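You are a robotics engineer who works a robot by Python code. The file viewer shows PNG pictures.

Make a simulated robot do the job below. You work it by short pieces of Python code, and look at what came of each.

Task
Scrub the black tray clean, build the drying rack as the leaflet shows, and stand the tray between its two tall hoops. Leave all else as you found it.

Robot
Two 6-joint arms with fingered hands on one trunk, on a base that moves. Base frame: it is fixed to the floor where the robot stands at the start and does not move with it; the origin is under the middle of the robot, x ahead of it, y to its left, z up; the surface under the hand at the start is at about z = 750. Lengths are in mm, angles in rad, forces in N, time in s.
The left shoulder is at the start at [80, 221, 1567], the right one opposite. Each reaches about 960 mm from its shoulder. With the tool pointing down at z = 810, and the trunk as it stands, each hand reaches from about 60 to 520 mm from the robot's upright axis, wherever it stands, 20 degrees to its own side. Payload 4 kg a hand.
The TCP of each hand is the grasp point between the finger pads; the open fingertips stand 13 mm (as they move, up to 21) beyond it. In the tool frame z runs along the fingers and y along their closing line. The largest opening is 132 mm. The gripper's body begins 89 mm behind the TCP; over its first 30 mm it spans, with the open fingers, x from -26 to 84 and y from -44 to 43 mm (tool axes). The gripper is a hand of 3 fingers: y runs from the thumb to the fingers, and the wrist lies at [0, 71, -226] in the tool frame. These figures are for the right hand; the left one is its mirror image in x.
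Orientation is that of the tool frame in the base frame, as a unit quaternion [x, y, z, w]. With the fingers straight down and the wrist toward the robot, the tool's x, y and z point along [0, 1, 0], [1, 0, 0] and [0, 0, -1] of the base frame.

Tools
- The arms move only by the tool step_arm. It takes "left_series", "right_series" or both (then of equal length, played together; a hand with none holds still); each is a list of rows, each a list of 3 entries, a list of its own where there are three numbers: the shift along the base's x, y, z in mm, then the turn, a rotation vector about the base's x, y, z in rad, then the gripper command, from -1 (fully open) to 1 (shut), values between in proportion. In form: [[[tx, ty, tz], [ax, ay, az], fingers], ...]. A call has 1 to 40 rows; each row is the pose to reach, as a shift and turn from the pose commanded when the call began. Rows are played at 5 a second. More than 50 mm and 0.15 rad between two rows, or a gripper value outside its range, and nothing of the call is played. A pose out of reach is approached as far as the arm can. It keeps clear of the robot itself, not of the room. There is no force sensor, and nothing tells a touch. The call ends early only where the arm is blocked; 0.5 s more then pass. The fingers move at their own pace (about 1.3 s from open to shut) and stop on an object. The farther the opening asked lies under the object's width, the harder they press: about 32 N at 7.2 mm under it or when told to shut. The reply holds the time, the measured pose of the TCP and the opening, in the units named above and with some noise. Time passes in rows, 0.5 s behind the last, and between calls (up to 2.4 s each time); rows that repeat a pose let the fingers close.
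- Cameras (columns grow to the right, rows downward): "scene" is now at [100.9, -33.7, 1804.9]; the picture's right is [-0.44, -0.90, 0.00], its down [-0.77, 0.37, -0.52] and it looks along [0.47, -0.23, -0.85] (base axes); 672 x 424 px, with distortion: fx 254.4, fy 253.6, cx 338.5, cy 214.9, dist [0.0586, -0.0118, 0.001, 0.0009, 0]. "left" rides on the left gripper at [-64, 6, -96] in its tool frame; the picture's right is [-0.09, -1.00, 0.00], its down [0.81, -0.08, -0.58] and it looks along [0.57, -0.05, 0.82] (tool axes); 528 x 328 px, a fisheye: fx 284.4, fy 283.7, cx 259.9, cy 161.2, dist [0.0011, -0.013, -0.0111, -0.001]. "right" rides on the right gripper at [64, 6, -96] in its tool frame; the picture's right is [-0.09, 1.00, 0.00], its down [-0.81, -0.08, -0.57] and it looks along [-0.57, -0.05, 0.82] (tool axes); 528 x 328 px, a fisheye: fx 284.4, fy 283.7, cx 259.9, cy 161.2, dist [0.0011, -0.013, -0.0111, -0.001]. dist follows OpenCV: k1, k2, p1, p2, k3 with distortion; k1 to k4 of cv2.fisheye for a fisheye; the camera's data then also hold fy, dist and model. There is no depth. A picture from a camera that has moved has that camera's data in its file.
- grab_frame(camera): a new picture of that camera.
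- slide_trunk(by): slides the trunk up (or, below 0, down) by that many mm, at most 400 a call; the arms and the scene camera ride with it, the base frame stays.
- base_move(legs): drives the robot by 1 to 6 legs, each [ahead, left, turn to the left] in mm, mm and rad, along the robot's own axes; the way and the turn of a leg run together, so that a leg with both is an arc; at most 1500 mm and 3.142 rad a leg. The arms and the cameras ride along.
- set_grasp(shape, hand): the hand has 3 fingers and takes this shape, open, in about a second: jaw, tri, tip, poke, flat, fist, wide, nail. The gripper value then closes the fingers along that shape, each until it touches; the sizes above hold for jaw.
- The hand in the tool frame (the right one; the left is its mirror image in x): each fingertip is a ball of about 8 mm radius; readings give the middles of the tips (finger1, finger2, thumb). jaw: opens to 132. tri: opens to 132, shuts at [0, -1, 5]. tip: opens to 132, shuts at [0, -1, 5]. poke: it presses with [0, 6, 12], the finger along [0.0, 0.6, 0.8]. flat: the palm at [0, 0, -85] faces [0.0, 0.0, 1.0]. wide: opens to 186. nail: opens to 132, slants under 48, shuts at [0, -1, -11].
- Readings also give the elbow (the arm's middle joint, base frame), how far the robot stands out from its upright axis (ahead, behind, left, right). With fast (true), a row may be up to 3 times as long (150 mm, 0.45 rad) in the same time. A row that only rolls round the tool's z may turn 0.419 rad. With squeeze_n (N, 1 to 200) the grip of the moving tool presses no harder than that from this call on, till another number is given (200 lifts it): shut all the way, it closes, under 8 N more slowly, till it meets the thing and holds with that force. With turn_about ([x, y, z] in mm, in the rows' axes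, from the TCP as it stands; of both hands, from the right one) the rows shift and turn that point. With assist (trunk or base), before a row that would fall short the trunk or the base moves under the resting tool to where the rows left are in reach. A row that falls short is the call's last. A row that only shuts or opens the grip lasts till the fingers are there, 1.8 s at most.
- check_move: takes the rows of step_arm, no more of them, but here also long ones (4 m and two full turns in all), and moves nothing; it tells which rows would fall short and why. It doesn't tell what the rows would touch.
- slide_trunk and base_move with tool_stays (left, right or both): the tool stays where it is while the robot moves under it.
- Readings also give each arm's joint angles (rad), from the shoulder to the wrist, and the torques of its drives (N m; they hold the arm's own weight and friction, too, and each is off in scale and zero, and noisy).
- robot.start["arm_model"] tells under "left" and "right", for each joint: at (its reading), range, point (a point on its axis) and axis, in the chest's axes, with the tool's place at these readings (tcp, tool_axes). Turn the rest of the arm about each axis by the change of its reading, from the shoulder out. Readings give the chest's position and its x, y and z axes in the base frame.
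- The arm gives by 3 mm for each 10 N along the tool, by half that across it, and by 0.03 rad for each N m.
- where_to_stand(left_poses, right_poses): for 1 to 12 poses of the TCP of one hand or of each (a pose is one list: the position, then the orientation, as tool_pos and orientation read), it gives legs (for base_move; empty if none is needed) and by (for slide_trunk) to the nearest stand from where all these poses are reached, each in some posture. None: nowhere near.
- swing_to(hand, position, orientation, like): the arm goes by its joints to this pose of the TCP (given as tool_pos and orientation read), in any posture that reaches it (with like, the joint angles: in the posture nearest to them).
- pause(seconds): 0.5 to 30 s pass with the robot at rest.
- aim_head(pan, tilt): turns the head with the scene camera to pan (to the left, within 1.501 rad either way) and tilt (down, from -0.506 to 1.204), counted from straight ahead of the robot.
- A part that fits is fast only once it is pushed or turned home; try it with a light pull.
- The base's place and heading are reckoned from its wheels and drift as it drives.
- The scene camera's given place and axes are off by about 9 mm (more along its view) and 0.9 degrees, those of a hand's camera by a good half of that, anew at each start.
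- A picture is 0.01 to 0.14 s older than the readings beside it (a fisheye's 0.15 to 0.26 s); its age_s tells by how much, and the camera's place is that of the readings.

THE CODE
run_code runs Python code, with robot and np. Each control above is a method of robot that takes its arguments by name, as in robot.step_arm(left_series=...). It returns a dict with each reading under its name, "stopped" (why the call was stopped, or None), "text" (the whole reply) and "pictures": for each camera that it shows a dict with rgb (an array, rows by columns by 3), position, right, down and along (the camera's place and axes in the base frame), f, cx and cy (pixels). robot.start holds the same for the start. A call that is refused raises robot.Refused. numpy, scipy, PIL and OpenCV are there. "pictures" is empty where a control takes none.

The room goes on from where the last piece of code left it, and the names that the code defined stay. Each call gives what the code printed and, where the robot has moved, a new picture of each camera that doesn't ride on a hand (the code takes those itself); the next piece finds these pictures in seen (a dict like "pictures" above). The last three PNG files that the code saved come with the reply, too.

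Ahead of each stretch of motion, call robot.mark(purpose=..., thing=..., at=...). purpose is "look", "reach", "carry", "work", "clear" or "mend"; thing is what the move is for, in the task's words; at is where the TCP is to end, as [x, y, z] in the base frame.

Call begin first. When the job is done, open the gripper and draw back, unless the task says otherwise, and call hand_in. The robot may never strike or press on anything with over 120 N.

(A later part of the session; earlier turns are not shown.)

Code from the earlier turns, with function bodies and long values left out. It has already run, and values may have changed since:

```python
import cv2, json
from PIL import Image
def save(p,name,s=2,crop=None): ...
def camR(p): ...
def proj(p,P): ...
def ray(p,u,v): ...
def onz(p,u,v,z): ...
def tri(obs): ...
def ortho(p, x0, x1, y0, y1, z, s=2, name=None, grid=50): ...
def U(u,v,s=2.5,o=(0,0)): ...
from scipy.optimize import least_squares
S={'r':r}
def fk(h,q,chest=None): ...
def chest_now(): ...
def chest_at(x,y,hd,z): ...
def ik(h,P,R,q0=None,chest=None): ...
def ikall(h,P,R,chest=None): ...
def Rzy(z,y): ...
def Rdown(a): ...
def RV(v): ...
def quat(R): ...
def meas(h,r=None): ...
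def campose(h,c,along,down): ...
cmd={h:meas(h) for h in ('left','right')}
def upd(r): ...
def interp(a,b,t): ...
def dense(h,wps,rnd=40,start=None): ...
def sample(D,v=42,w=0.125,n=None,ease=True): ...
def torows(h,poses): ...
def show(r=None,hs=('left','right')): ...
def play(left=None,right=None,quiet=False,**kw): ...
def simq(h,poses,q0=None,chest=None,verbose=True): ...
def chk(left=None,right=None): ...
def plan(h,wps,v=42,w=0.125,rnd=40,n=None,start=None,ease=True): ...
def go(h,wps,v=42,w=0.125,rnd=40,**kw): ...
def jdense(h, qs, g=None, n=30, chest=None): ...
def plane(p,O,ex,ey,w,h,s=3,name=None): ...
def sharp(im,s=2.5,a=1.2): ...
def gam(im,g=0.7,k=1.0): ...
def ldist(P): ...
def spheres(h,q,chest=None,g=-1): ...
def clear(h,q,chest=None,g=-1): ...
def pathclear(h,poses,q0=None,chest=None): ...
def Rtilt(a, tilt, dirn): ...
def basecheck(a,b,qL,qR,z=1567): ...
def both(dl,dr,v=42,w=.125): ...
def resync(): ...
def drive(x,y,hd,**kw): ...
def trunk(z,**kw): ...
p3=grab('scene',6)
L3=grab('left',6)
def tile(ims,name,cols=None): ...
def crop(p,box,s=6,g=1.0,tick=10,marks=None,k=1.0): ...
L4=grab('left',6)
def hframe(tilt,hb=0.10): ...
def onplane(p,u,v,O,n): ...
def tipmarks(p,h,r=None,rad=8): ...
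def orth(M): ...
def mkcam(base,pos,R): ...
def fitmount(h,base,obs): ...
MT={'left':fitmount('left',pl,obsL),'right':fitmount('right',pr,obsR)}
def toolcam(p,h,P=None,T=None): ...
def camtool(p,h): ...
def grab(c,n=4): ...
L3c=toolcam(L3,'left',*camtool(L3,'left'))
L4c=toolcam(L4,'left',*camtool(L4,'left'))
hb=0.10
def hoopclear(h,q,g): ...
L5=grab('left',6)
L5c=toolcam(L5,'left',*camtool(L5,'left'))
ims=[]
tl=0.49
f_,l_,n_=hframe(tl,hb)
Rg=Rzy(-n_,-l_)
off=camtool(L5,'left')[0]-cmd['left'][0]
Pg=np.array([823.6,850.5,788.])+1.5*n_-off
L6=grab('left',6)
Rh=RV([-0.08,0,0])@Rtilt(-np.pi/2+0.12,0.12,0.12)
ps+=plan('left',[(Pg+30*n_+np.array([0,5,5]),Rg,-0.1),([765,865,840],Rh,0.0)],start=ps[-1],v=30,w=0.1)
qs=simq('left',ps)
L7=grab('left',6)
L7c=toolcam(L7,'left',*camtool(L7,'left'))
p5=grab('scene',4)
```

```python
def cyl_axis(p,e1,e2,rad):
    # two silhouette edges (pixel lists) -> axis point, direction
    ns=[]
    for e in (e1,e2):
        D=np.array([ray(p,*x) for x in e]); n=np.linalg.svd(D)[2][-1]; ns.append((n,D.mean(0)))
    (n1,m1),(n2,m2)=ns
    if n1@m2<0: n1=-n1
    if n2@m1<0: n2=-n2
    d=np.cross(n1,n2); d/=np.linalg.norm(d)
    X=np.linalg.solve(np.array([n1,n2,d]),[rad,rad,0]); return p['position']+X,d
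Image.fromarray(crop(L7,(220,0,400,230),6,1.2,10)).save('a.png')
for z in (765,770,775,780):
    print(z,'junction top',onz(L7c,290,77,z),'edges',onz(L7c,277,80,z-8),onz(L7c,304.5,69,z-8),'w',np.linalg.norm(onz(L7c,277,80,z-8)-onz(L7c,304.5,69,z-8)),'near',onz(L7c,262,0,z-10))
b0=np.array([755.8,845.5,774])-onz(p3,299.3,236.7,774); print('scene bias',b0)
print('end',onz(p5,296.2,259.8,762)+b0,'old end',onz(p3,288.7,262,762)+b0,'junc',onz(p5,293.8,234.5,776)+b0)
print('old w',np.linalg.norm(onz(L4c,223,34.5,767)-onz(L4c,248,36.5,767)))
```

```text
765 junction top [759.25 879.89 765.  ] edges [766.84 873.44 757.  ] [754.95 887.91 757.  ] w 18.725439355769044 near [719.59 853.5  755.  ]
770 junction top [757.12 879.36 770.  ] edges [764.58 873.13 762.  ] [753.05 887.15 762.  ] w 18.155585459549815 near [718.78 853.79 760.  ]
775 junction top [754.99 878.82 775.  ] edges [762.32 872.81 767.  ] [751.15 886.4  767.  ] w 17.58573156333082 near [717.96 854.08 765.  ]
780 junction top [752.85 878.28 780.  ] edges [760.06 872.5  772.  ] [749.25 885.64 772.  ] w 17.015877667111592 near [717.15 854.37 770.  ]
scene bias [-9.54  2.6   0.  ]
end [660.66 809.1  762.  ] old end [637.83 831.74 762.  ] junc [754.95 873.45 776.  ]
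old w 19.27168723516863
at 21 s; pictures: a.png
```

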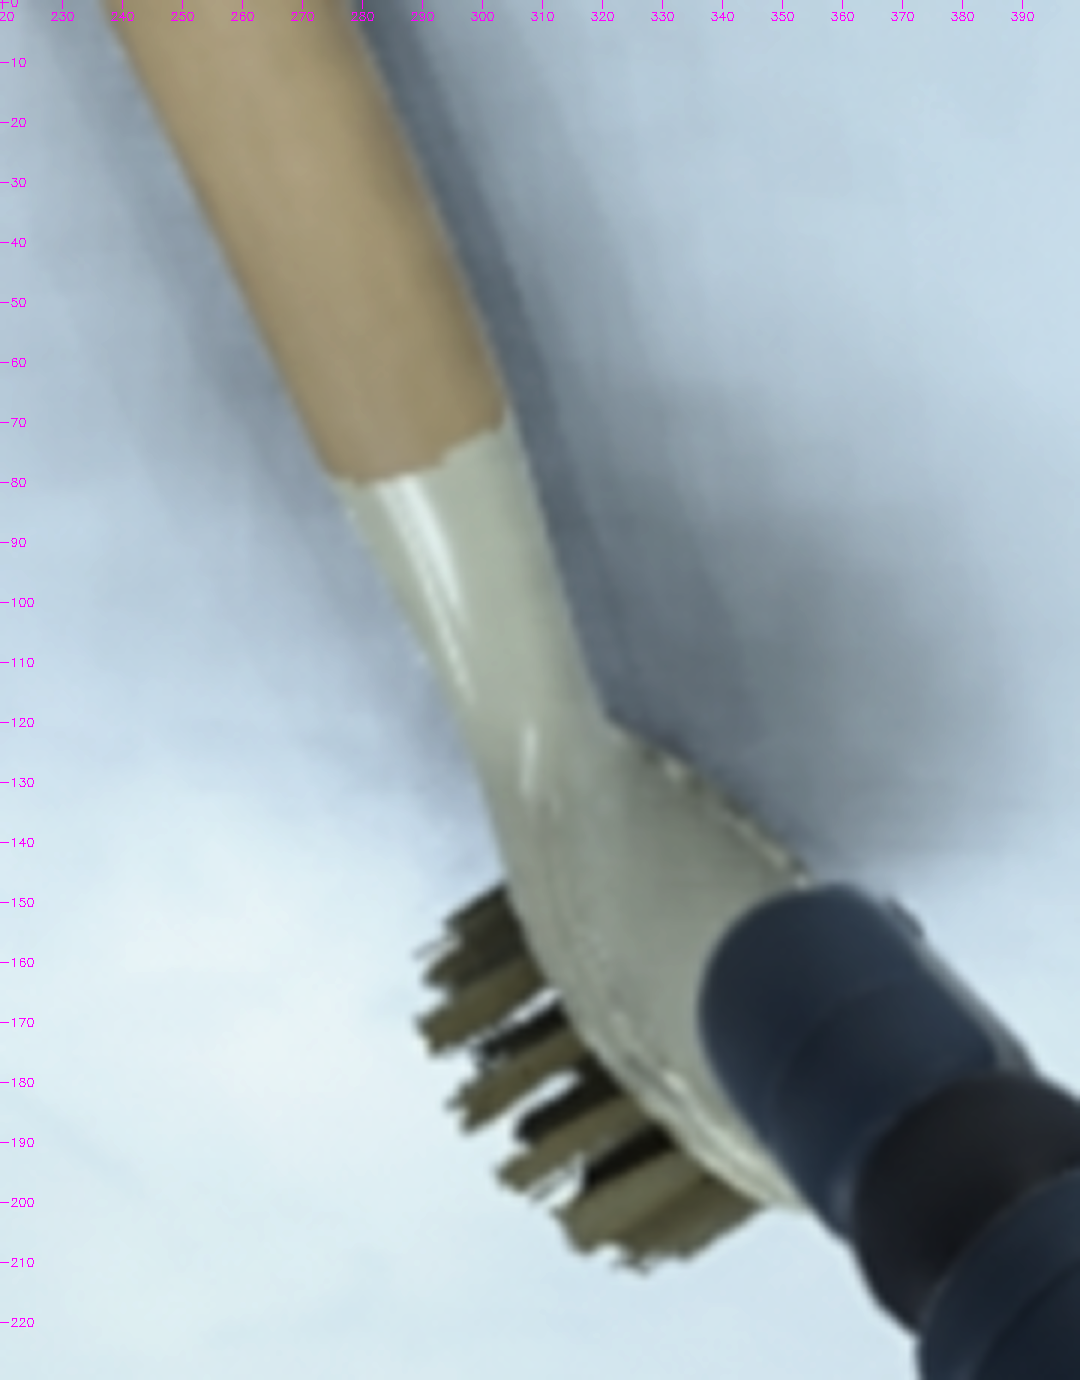

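```python
tc=mkcam(L7,MT['left']['p'],MT['left']['R'])
for n,pts in {'open':[(61,131),(33,193)],'84':[(88,129),(33,191)],'65':[(104,127),(41,189)],'12':[(182,130),(93,181)]}.items():
    print(n,[onplane(tc,*u,np.array([-21.5,0,0]),np.array([1,0,0.])) for u in pts])
print('thumb hub',[onplane(tc,*u,np.array([-11,0,0]),np.array([1,0,0.])) for u in [(453,250),(400,231)]])
for z in (795,803):
    print(z,[onz(L7c,u,v,z) for u,v in [(312,158),(320,171),(333,184),(345,196)]])
print('lower rim',[onz(L7c,u,v,z) for u,v,z in [(321,120,760),(340,132,753),(353,145,751)]])
print('bristle tips',[onz(L7c,u,v,z) for u,v,z in [(291,172,792),(296,185,797),(305,195,797),(315,206,790),(328,210,778)]])
print(meas('left'),L7c['position'],camtool(L7,'left')[0]-cmd['left'][0])
```

```text
open [array([-21.5 ,  67.56, -19.95]), array([-21.5,  57.3, -50.5])]
84 [array([-21.5 ,  56.86, -17.79]), array([-21.5 ,  57.82, -49.81])]
65 [array([-21.5 ,  51.3 , -15.96]), array([-21.5 ,  55.56, -48.56])]
12 [array([-21.5 ,  23.97, -15.  ]), array([-21.5 ,  41.22, -42.83])]
thumb hub [array([-11.  , -58.11, -51.05]), array([-11.  , -41.43, -42.7 ])]
795 [array([791.65, 902.36, 795.  ]), array([799.95, 910.32, 795.  ]), array([808.07, 922.11, 795.  ]), array([816.28, 934.17, 795.  ])]
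803 [array([785.38, 899.88, 803.  ]), array([793.15, 907.33, 803.  ]), array([800.75, 918.38, 803.  ]), array([808.45, 929.67, 803.  ])]
lower rim [array([785.84, 908.59, 760.  ]), array([795.5 , 927.18, 753.  ]), array([804.91, 942.06, 751.  ])]
bristle tips [array([808.49, 894.48, 792.  ]), array([813.72, 899.33, 797.  ]), array([820.84, 907.58, 797.  ]), array([837.  , 920.58, 790.  ]), array([851.88, 937.42, 778.  ])]
(array([766.4, 867. , 838.4]), array([[ 0.99,  0.11,  0.12],
       [ 0.12, -0.99, -0.07],
       [ 0.11,  0.08, -0.99]])) [692.61 863.12 921.3 ] [ 2.02  3.22 -1.69]
at 21 s; pictures: none, as the robot has not moved
```

```python
ha=np.array([0.825,0.565,0]); hs=np.array([0.565,-0.825,0]); J0=np.array([755,879,750.]); Z=np.array([0,0,1.])
Rn=Rtilt(-1.3,0.3,0.27); off=np.array([2.5,2.5,-2.])
th=np.array([0,-41,5.5])
def TP(s,z,a=62): return J0+a*ha+s*hs+z*Z-Rn@th-off
ps=plan('left',[(TP(-40,85),Rn,0.0),(TP(-40,43),Rn,0)],v=25,w=0.1,rnd=15)
ps+=plan('left',[(TP(10,43),Rn),(TP(20,49),Rn),(TP(20,80,45),Rn)],v=7,rnd=5,start=ps[-1])
qs=simq('left',ps); print([hoopclear('left',q,0)[0] for q in qs])
robot.mark(purpose='mend',thing='brush',at=ps[-1][0].tolist())
play(left=ps)
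L8=grab('left',6); L8c=toolcam(L8,'left',*camtool(L8,'left'))
Image.fromarray(crop(L8,(0,0,528,328),3,1.2,20)).save('a.png')
p5=grab('scene',4); Image.fromarray(crop(p5,(270,190,340,280),10)).save('b.png')
```

```text
left rows 21 worst err 0.0 max jump 0.11 end [ 0.12  0.15  0.    1.08 -0.81 -1.14 -1.08] min [ 0.12  0.12  0.    0.8  -0.88 -1.14 -1.46] max [ 0.27  0.27  0.    1.17 -0.67 -0.94 -0.96]
[61, 72, 81, 67, 55, 51, 48, 43, 38, 33, 29, 25, 21, 19, 20, 24, 29, 34, 33, 30, 30]
NOTE ["left joints allow a turn about the tool's z of: [1.222, -4.538]"]
left t 25.6 pos [811.1 846.8 834.7] err [ 0.78  1.31 -2.56] rot [-0.002, 0.0, -0.003] gap 66.0 q [ 0.13  0.15  0.    1.07 -0.81 -1.13 -1.08] tq [-0.17  8.18  0.56  4.96 -0.5  -0.03 -0.05]
at 26 s; pictures: scene, a.png, b.png
```

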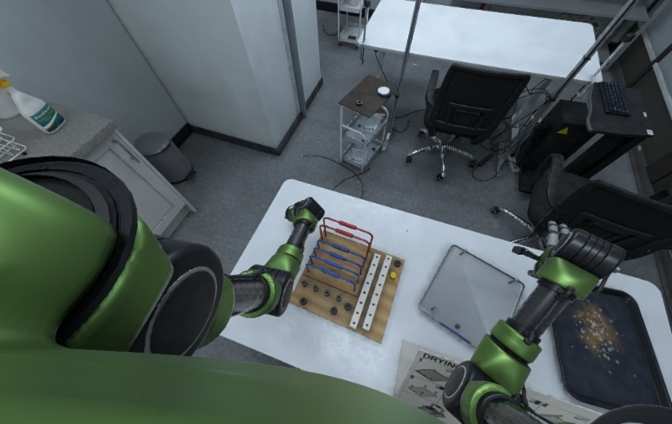

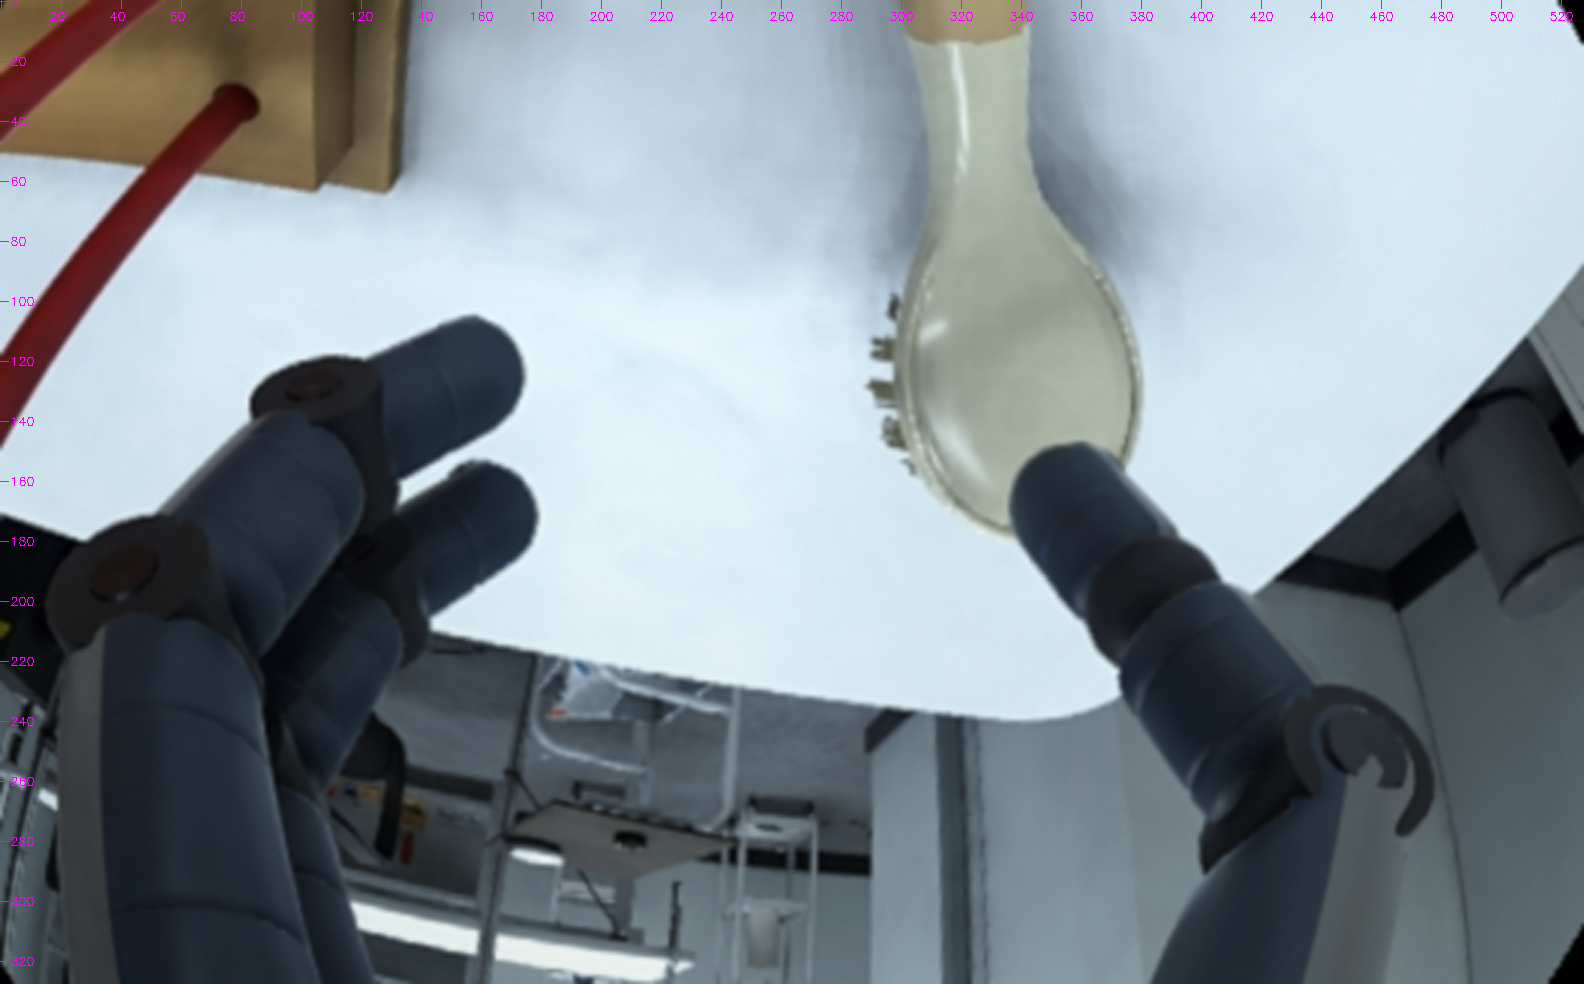

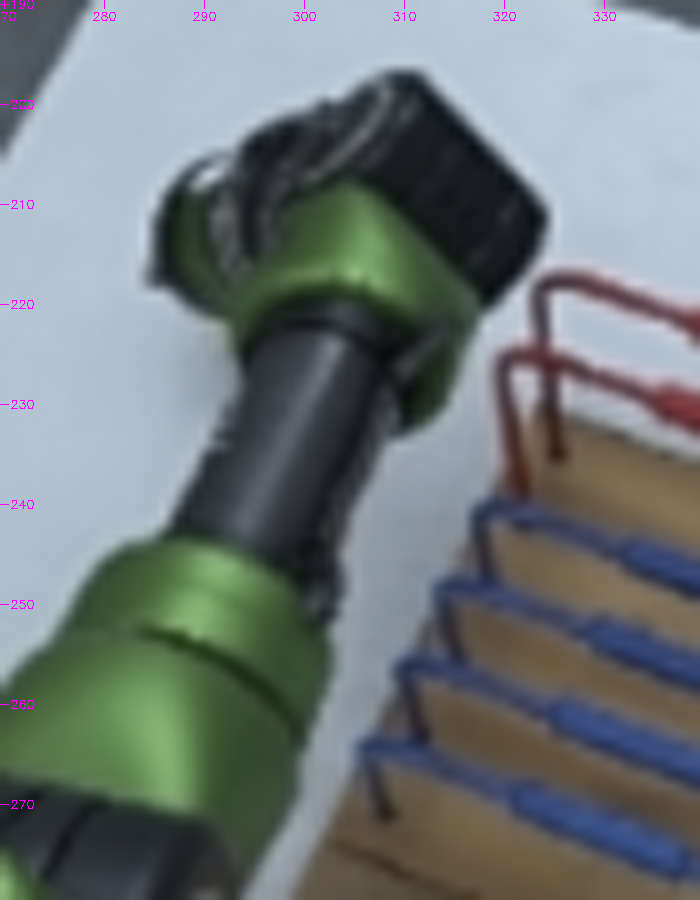

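```python
Jn=onz(L8c,322,14.5,774); Hc=onz(L8c,339,125,788); print(Jn,Hc,np.arctan2(*(Hc-Jn)[[1,0]]), np.linalg.norm(onz(L8c,302,13,767)-onz(L8c,343,9,767)))
hb2=float(np.arctan2(*(Hc-Jn)[[1,0]]))
Rh=Rtilt(-np.pi/2+hb2,0.10,hb2)
Pp=Jn+np.array([0,0,42])-10*np.array([np.cos(hb2),np.sin(hb2),0])-off
ps=plan('left',[(Pp+[15,0,12],Rh,0.3),(Pp,Rh,0.35)],v=25,w=0.1,rnd=15)
qs=simq('left',ps); print([hoopclear('left',q,0)[0] for q in qs])
robot.mark(purpose='reach',thing='brush',at=(Jn-[0,0,6]).tolist())
play(left=ps)
L9=grab('left',6); L9c=toolcam(L9,'left',*camtool(L9,'left'))
Image.fromarray(crop(L9,(0,0,528,328),3,1.2,20)).save('a.png')
```

```text
[768.03 862.35 774.  ] [818.85 898.72 788.  ] 0.6211567598365892 20.794180025274436
left rows 6 worst err 0.0 max jump 0.08 end [ 0.17  0.24  0.    0.93 -0.69 -1.42 -0.97] min [ 0.12  0.17  0.    0.93 -0.79 -1.43 -1.07] max [ 0.17  0.25  0.    1.06 -0.69 -1.18 -0.97]
[31, 35, 40, 45, 46, 45]
NOTE ["left joints allow a turn about the tool's z of: [1.571, -4.363]"]
left t 27.3 pos [758.5 855.  816.5] err [ 1.1   0.97 -1.5 ] rot [0.0, -0.003, -0.001] gap 43.8 q [ 0.17  0.24  0.    0.93 -0.69 -1.41 -0.97] tq [ 0.27  9.14  0.6   4.65 -0.63 -0.24 -0.07]
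at 27 s; pictures: scene, a.png
```

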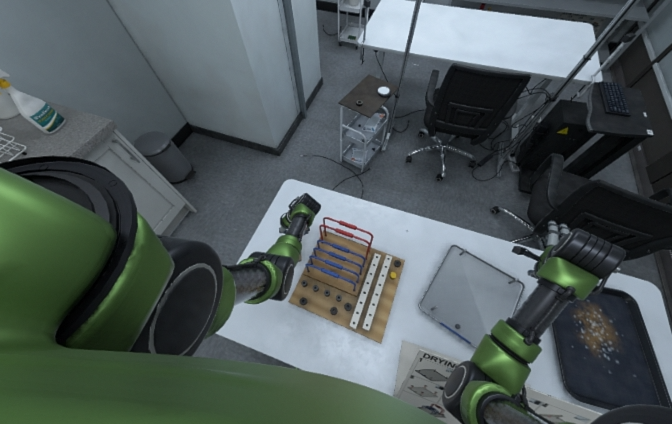

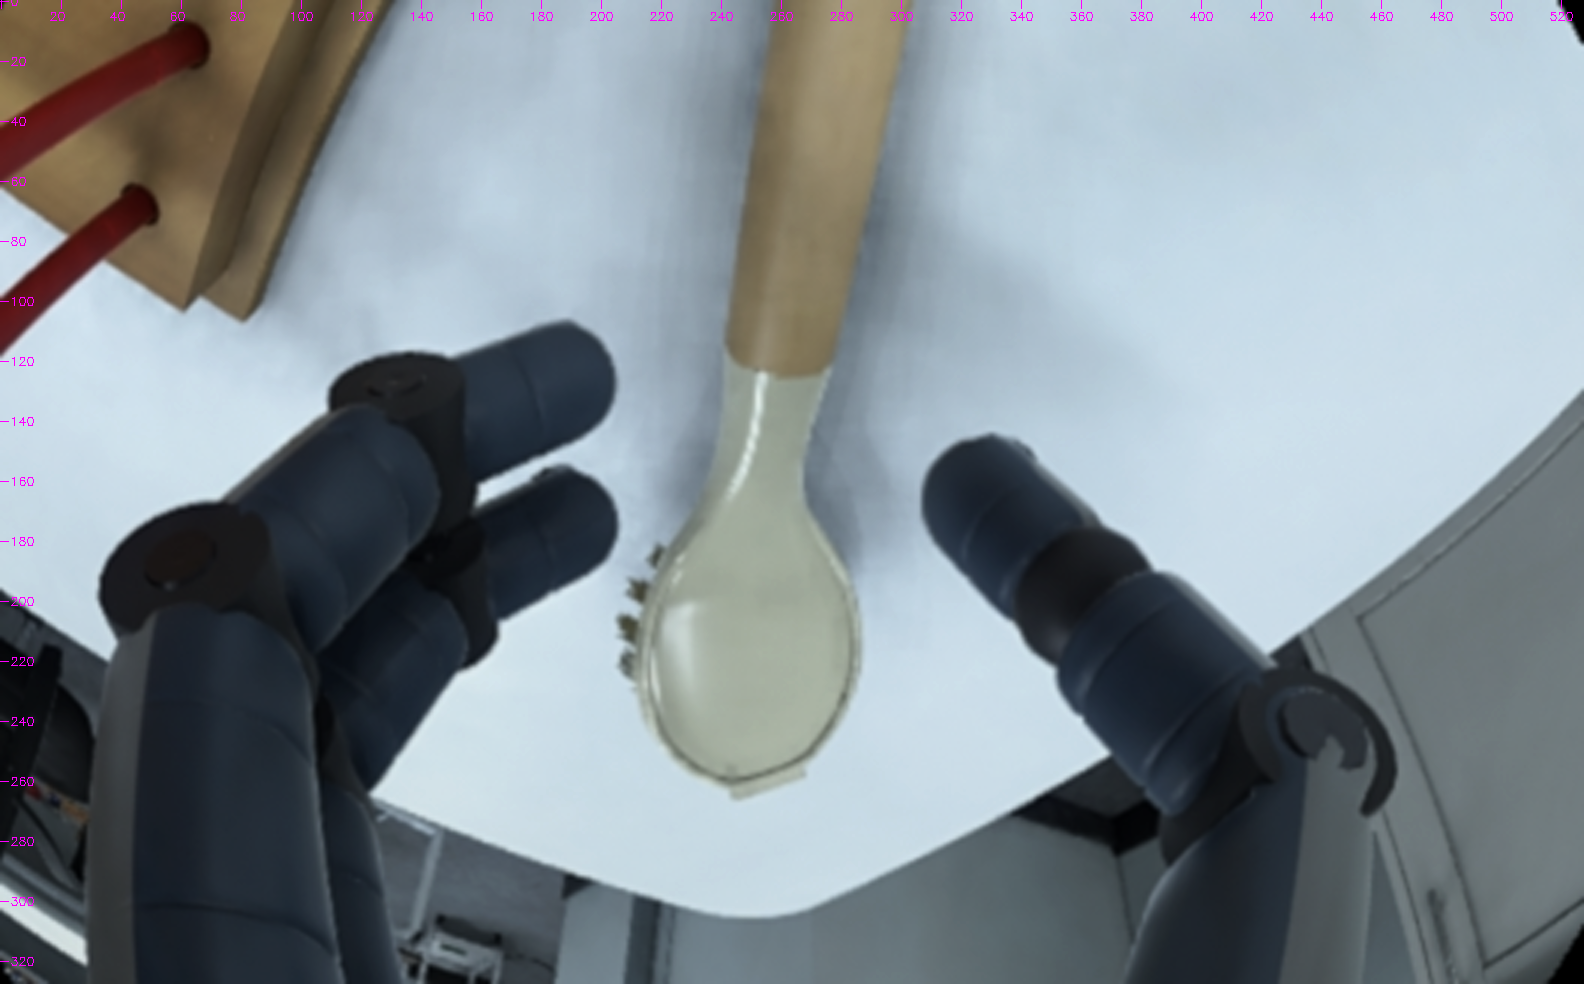

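```python
# brush model in its first pose (frame: origin at the junction's axis, x along the handle heading, z up)
B0=np.array([756,845.3,765.]); RB0=RV([0,0,0.09])
f,l,n=hframe(0.47); O=np.array([823.6,850.5,788.5])
outl=[(190.5,105),(192,85),(201,67),(196,135),(210,152),(238,161),(265,154),(283,135),(290.5,108),(287,86),(275,63)]
Bout=np.array([RB0.T@(onplane(L5c,u,v,O,n)-B0) for u,v in outl]); Bs=np.array([RB0.T@(np.array(x)-B0) for x in ([850.35,843.6,804.06],[848.84,862.2,803.9])])
print(Bout,Bs)
ax,d=cyl_axis(L9c,[(255.5,5),(248,60),(242,110)],[(301.5,5),(288,62),(278.5,115)],9.8); print('axis',ax,d)
def bpose(x): return x[:3],RV([0,0,x[3]])@RV([0,x[4],0])@RV([x[5],0,0])
def fr(x):
    t,R=bpose(x); e=list((proj(L9c,t+Bs@R.T)-[[244.5,265],[268,257]]).ravel())
    e+=list(proj(L9c,t)[0]-[260,116]); e+=list(proj(L8c,t)[0]-[322.5,11])
    e+=[(proj(L9c,t+R@[-55,0,-1.5])[0]@[1,0.145]-(278.5+5*.145))]
    e+=[(x[2]-766)/1.5,x[4]/0.02]
    return e
s=least_squares(fr,[768,862,766,0.6,0,-0.4]); print(s.x,np.array(s.fun)); xb=s.x
t,R=bpose(xb)
tile([crop(L9,(190,90,310,280),5,1.2,10,proj(L9c,t+np.r_[Bout,Bs]@R.T)),crop(L8,(270,0,390,190),5,1.2,10,proj(L8c,t+np.r_[Bout,Bs]@R.T))],'a.png')
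```

```text
[[ 64.9  -26.92  21.9 ]
 [ 54.83 -26.05  16.79]
 [ 46.02 -21.54  12.34]
 [ 80.99 -24.15  30.08]
 [ 90.36 -16.18  34.89]
 [ 94.43   0.21  37.04]
 [ 88.65  15.23  34.17]
 [ 76.68  23.63  28.14]
 [ 62.    25.25  20.69]
 [ 51.44  21.72  15.31]
 [ 41.43  14.32  10.19]] [[ 93.82 -10.17  39.06]
 [ 93.98   8.49  38.9 ]]
axis [691.27 814.37 771.83] [-0.84 -0.54  0.06]
[768.22 864.32 764.09   0.55   0.01  -0.4 ] [-0.05 -0.61  0.48  0.79 -1.16  2.01 -0.14 -1.86  0.42 -1.27  0.32]
at 27 s; pictures: a.png
```

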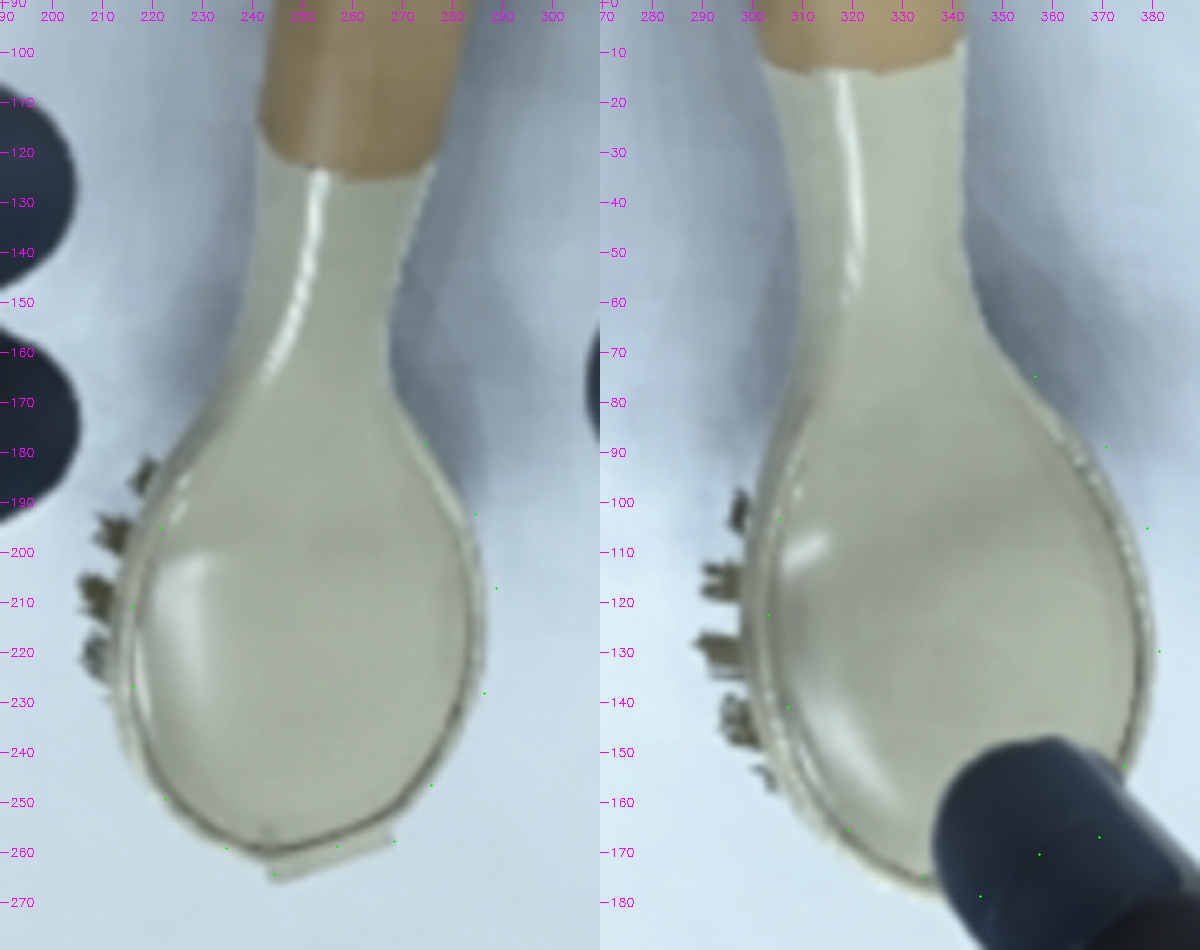

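```python
off=camtool(L9,'left')[0]-cmd['left'][0]; print(off)
hb2=0.565; ha=np.array([np.cos(hb2),np.sin(hb2),0])
Rg=RV(-0.16*ha)@Rtilt(-np.pi/2+hb2,0.06,hb2)
A=np.array([768.3,863.6,764.5])+5*ha
Pg=A-Rg@np.array([0,0,4.3])-off
ps=plan('left',[(Pg-Rg[:,2]*22,Rg,0.42),(Pg,Rg,0.5)],v=14,w=0.08,rnd=8)
qs=simq('left',ps); print([hoopclear('left',q,0.4)[0] for q in qs])
play(left=ps+[(Pg,Rg,1.0)],squeeze_n=20)
print(S['r']['left_fingertips'])
L10=grab('left',6); Image.fromarray(crop(L10,(0,0,528,328),3,1.2,20)).save('a.png')
```

```text
[ 2.85  2.28 -2.17]
left rows 5 worst err 0.0 max jump 0.13 end [ 0.27  0.4   0.    0.55 -0.61 -1.1  -1.01] min [ 0.19  0.25  0.    0.55 -0.66 -1.37 -1.08] max [ 0.27  0.4   0.    0.9  -0.59 -1.1  -1.  ]
[47, 55, 58, 49, 46]
NOTE ["left joints allow a turn about the tool's z of: [1.222, -0.175]"]
left t 31.3 pos [769.9 866.4 768.7] err [ 0.81  1.96 -2.2 ] rot [-0.001, -0.0, 0.002] gap 1.0 q [ 0.28  0.4   0.    0.55 -0.61 -1.09 -1.02] tq [-0.2  10.77  0.58  3.96 -0.37 -0.11 -0.04]
[[-12.3, 1.4, 2.9], [12.4, 3.3, 3.2], [-0.1, -4.3, 1.1]]
at 31 s; pictures: scene, a.png
```

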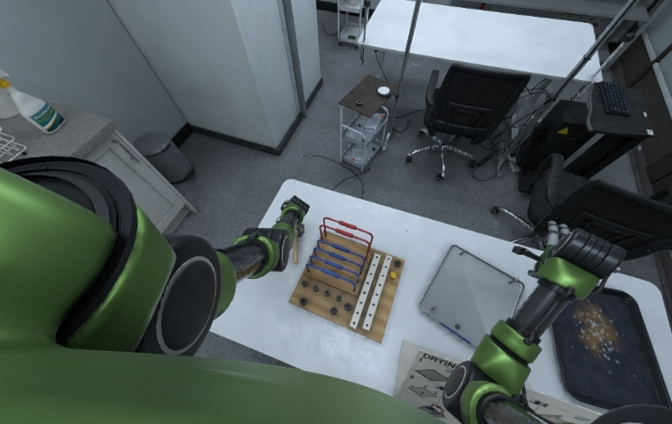

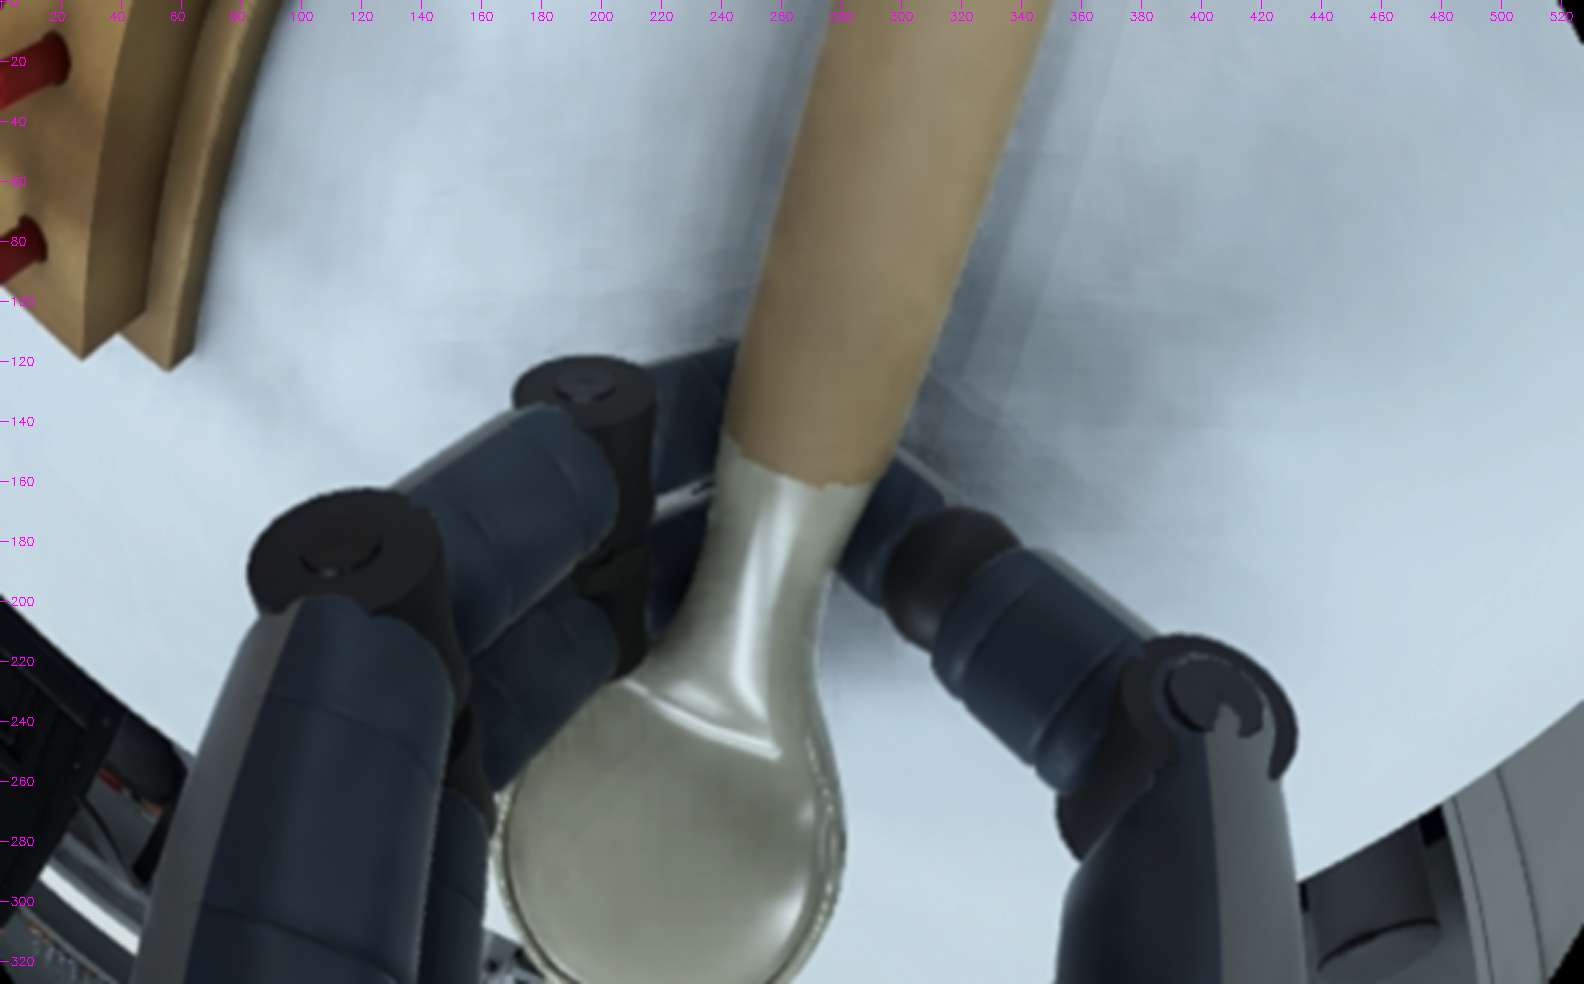

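```python
for p in (L7,L9): print(p['r']['left_finger_gap'],p['r']['left_fingertips'])
robot.mark(purpose='mend',thing='brush',at=(Pg+[0,0,3]).tolist())
ps=[(Pg+np.array([0,0,dz]),Rg,g) for g,dz in [(0.94,0),(0.88,0),(0.82,0),(0.76,0),(0.70,0),(0.64,1),(0.58,2),(0.52,3)]]
play(left=ps)
print(S['r']['left_fingertips'])
L11=grab('left',6); L11c=toolcam(L11,'left',*camtool(L11,'left')); Image.fromarray(crop(L11,(0,0,528,328),3,1.2,20,tipmarks(toolcam(L11,'left'),'left'))).save('a.png')
```

```text
65.5 [[-11.5, 40.9, 5.0], [11.7, 41.2, 5.4], [-0.6, -42.0, 3.7]]
43.8 [[-12.6, 31.0, 4.9], [12.7, 29.3, 5.1], [-0.2, -29.7, 4.1]]
NOTE ["left joints allow a turn about the tool's z of: [1.222, -0.175]"]
left t 33.9 pos [770.6 866.6 772.6] err [ 1.51  2.16 -1.3 ] rot [-0.001, -0.0, 0.002] gap 31.6 q [ 0.27  0.38  0.    0.58 -0.6  -1.11 -1.03] tq [-0.24 10.32  0.63  4.07 -0.3  -0.19 -0.07]
[[-12.4, 24.5, 5.2], [12.4, 24.3, 5.2], [0.5, -24.7, 4.4]]
at 34 s; pictures: scene, a.png
```

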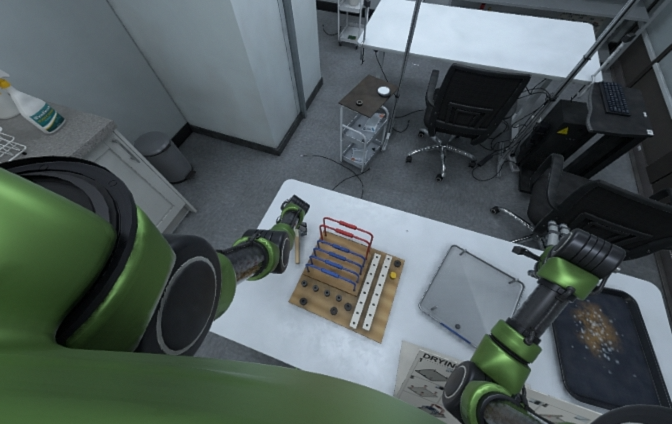

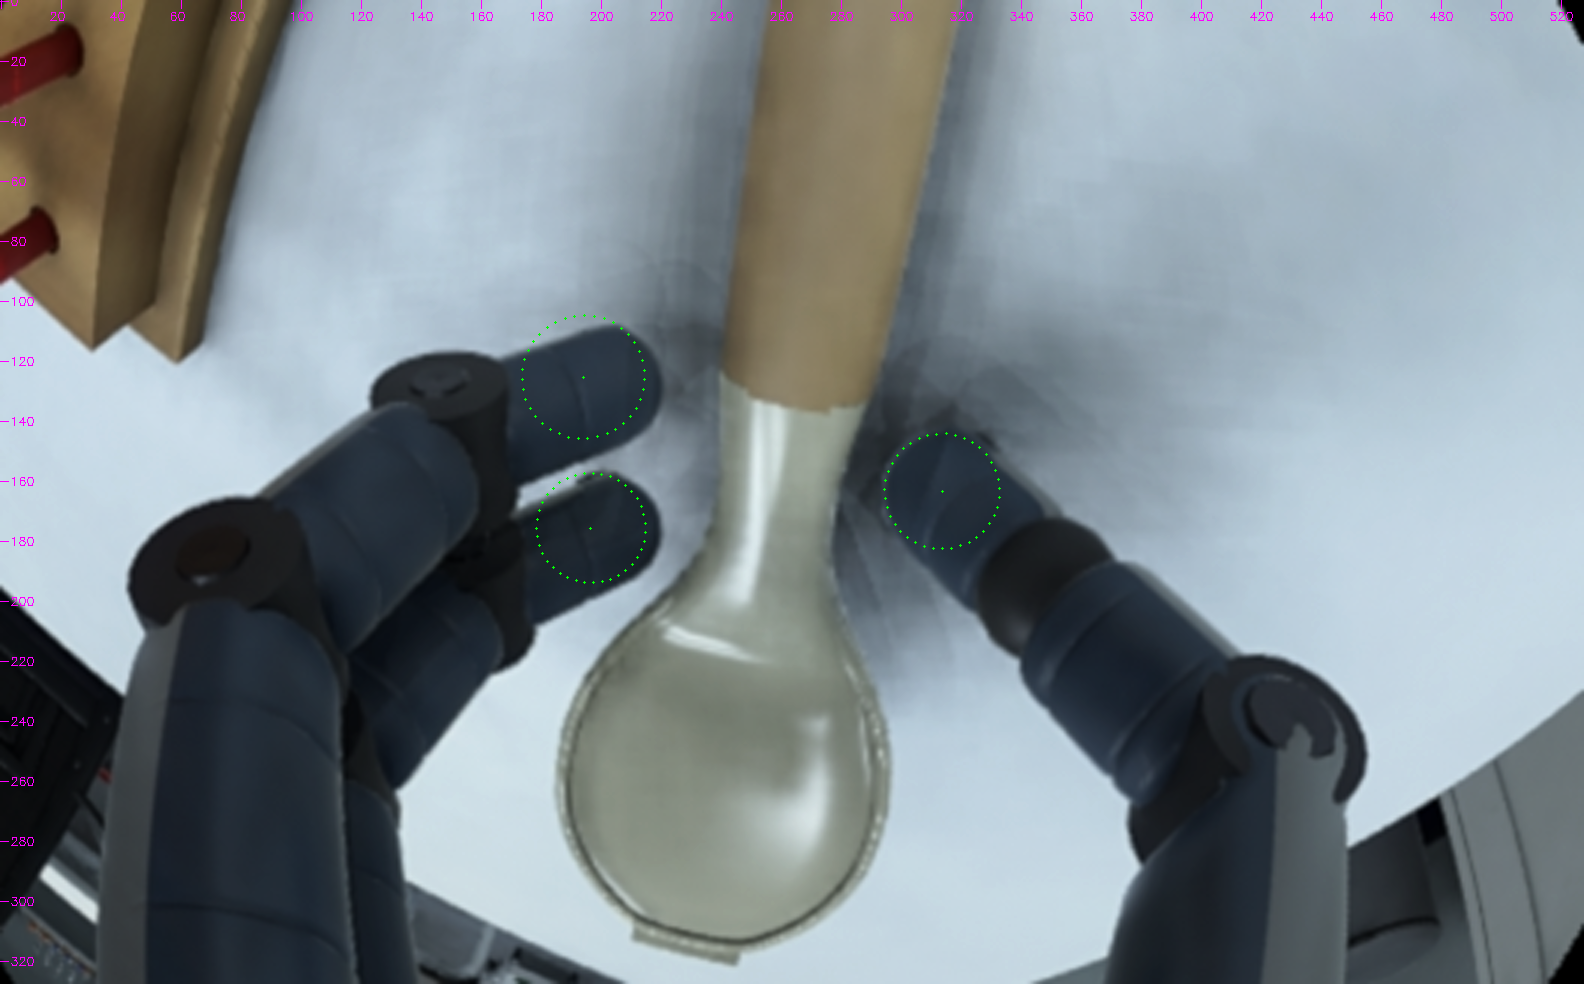

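```python
tc=mkcam(L11,MT['left']['p'],MT['left']['R'])
from scipy.interpolate import splprep,splev
order=[2,1,0,3,4,5,6,7,8,9,10]; tck,_=splprep(Bout[order].T,s=2); Bcurve=np.array(splev(np.linspace(0,1,200),tck)).T
def fitbrush(tc,scr,junc,hpt,outl,x0=None):
    Rb0=np.diag([1,-1,-1.])
    def pose(x): return x[:3],RV(x[3:])@Rb0
    def fr(x):
        t,R=pose(x); e=[]
        if scr is not None: e+=list((proj(tc,t+Bs@R.T)-scr).ravel())
        e+=list((proj(tc,t)[0]-junc)*[1,.5])
        uv=proj(tc,t+Bcurve@R.T); e+=[np.linalg.norm(uv-o,axis=1).min() for o in np.array(outl)]
        uv=proj(tc,t+np.array([[a,0,0.028*a] for a in np.linspace(-90,0,300)])@R.T); e+=[np.linalg.norm(uv-hpt,axis=1).min()]
        return e
    s=least_squares(fr,x0 if x0 is not None else [-12,0,3,0,0,0]); print(s.x[:3],np.round(s.x[3:],3),np.array(s.fun)); return pose(s.x)
t,R=fitbrush(tc,[[211,311.5],[245.5,320]],[265.5,129],[287,5],[(185.5,262),(192,229),(208,210),(192,292),(296.5,262),(290,222),(288,293),(238,317)])
P,T=camtool(L11,'left'); print('world',P+T@t,(T@R))
print('width',np.linalg.norm(ray(tc,240,124)-ray(tc,291,132))*np.linalg.norm(t-tc['position']))
ax,d=cyl_axis(tc,[(255.5,5),(246,65),(240,120)],[(318.5,5),(305,66),(292,125)],9.8); print(ax,d,ax+d*(0-ax[0])/d[0])
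print('tips world',[P+T@np.array(x) for x in S['r']['left_fingertips']])
Image.fromarray(crop(L11,(150,90,340,328),5,1.2,10,proj(tc,t+np.r_[Bout,Bs,[[0,0,0]]]@R.T))).save('a.png')
```

```text
[-13.19  -4.65  14.45] [0.18 0.07 0.03] [ 0.03  1.61  0.49  1.75  3.23 -5.27  1.04  1.81  2.61  3.13  0.41  4.6   2.22  0.72  0.28]
world [761.35 860.14 755.73] [[ 0.85 -0.52 -0.1 ]
 [ 0.52  0.85 -0.09]
 [ 0.13  0.02  0.99]]
width 21.239763838153706
[-67.32  -5.47   3.13] [-1.   -0.05 -0.03] [ 0.   -2.11  5.15]
tips world [array([776.1 , 837.24, 769.66]), array([796.8 , 850.83, 771.06]), array([760.9 , 885.34, 763.12])]
at 34 s; pictures: a.png
```

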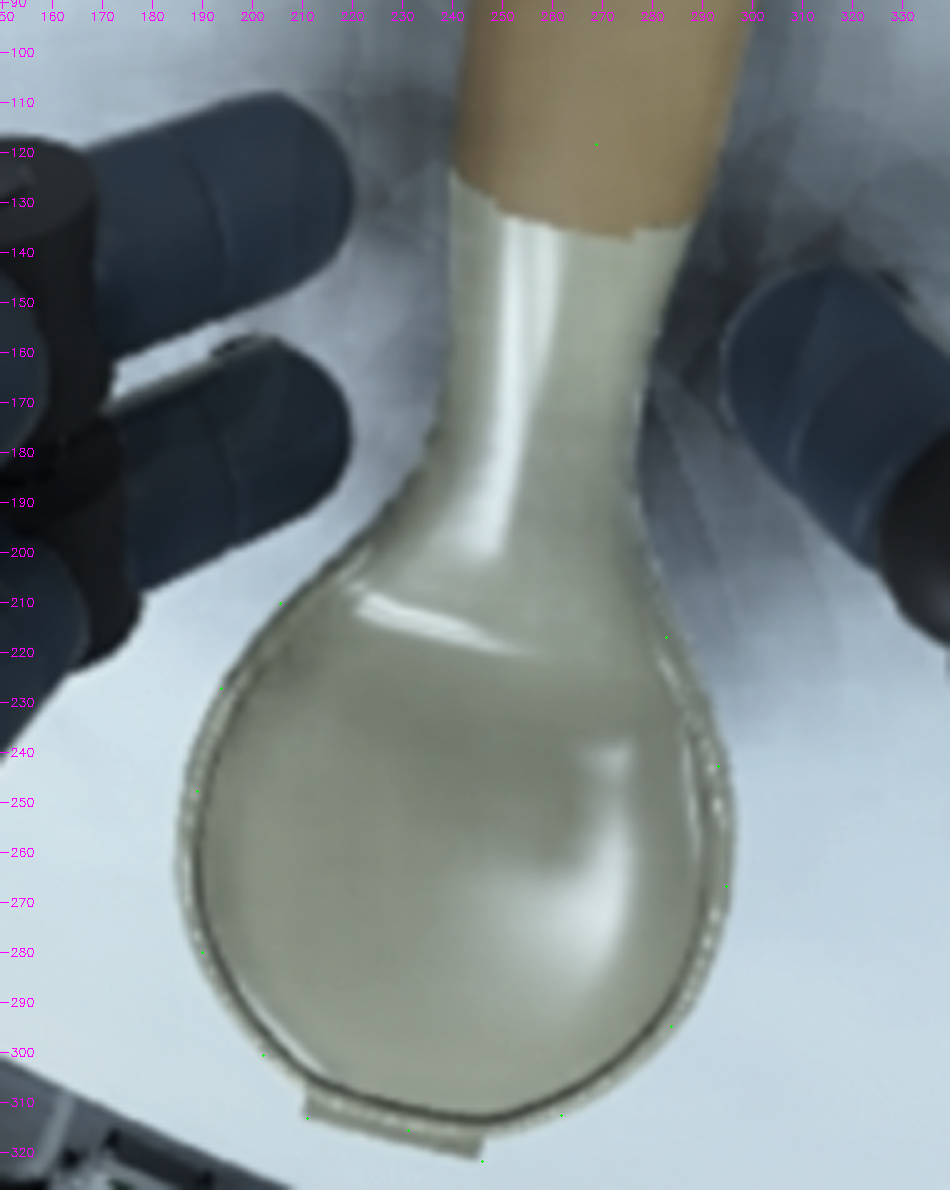

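```python
def wood_edges(p,rows,u0,u1):
    im=p['rgb'].astype(float); c=(im[...,0]-im[...,2])/(im.sum(2)+1); L=[];Rr=[]
    for v in rows:
        x=c[v,u0:u1]; th=(np.percentile(x,85)+np.percentile(x,10))/2; idx=np.where(x>th)[0]; a,b=idx[0],idx[-1]
        L.append((u0+a-(x[a]-th)/(x[a]-x[a-1]),v)); Rr.append((u0+b+(x[b]-th)/(x[b]-x[b+1]),v))
    return L,Rr
def planes(p,e):
    ns=[]
    for k in e:
        D=np.array([ray(p,*x) for x in k]); ns.append((np.linalg.svd(D)[2][-1],D.mean(0)))
    (n1,m1),(n2,m2)=ns
    return (n1 if n1@m2>0 else -n1),(n2 if n2@m1>0 else -n2)
E3=wood_edges(L3,range(2,21,2),245,280); E4=wood_edges(L4,range(2,31,2),212,262)
def axres(p,E,A,d,rad):
    out=[]
    for k,sg in zip(E,(1,-1)):
        for x in k:
            r_=ray(p,*x); n=np.cross(r_,d); n/=np.linalg.norm(n); out.append(abs((A-p['position'])@n)-rad)
    return out
def f(x): 
    A=np.array([740,x[0],x[1]]); d=np.array([np.cos(x[2]),np.sin(x[2]),0.07]); return axres(L3c,E3,A,d,x[3])+axres(L4c,E4,A,d,x[3])
s=least_squares(f,[843,766,0.1,9.5]); print('first pose: y,z,heading,radius at x=740',s.x,np.std(s.fun))
E11=wood_edges(L11,range(4,116,6),228,330); E9=wood_edges(L9,range(4,106,6),230,312)
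for rad in (s.x[3],):
    ax,d=cyl_axis(tc,*E11,rad); print(ax,d,[ax+d*(x-ax[0])/d[0] for x in (-24,-12,0)])
    ax,d=cyl_axis(L9c,*E9,rad); print(ax,d,ax+d*(755-ax[0])/d[0])
    ax,d=cyl_axis(L11c,*E11,rad); print(ax,d,ax+d*(755-ax[0])/d[0])
```

```text
first pose: y,z,heading,radius at x=740 [843.71 770.68   0.09   9.29] 0.08999918445411405
[-67.05  -4.97  -2.25] [-1.   -0.05 -0.03] [array([-24.  ,  -2.9 ,  -1.02]), array([-12.  ,  -2.32,  -0.68]), array([ 0.  , -1.75, -0.34])]
[695.09 817.57 776.58] [-0.85 -0.53  0.02] [755.   855.23 775.25]
[713.7  833.05 769.  ] [-0.87 -0.5  -0.04] [755.   856.73 770.79]
at 34 s; pictures: none, as the robot has not moved
```

```python
off=camtool(L11,'left')[0]-cmd['left'][0]; print(off)
P,T=camtool(L11,'left'); A=P+T@np.array([-12,-2.3,-0.7]); print(A)
hb2=0.525; ha=np.array([np.cos(hb2),np.sin(hb2),0])
Rg=Rtilt(-np.pi/2+hb2,0.05,hb2)
Pg=A-Rg@np.array([0,0,4.6])-off
robot.mark(purpose='mend',thing='brush',at=Pg.tolist())
ps=plan('left',[(Pg,Rg,0.52)],v=8,w=0.08)
ps+=[(Pg,Rg,g) for g in (0.58,0.64,0.70,0.75,0.80)]
play(left=ps,squeeze_n=200)
print(S['r']['left_fingertips'])
L12=grab('left',6); Image.fromarray(crop(L12,(0,0,528,328),3,1.2,20)).save('a.png')
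E=wood_edges(L12,range(4,116,6),222,330); ax,d=cyl_axis(tc,*E,9.29); print(ax,d,[ax+d*(x-ax[0])/d[0] for x in (-24,-12,0)])
```

```text
[ 3.8   0.5  -2.42]
[761.51 860.44 771.1 ]
NOTE ["left joints allow a turn about the tool's z of: [1.396, -0.175]"]
left t 37.1 pos [757.4 861.1 776.7] err [-0.11  1.27 -1.42] rot [-0.003, 0.001, -0.001] gap 16.6 q [ 0.19  0.38  0.    0.57 -0.74 -1.21 -0.95] tq [-0.26 10.3   0.6   3.4  -0.36 -0.12 -0.03]
[[-12.1, 14.5, 4.7], [11.8, 12.8, 3.9], [0.8, -10.7, 2.0]]
[-62.53  -2.36   4.93] [-1.   -0.03  0.02] [array([-24.  ,  -1.26,   4.02]), array([-12.  ,  -0.92,   3.74]), array([ 0.  , -0.57,  3.46])]
at 37 s; pictures: scene, a.png
```

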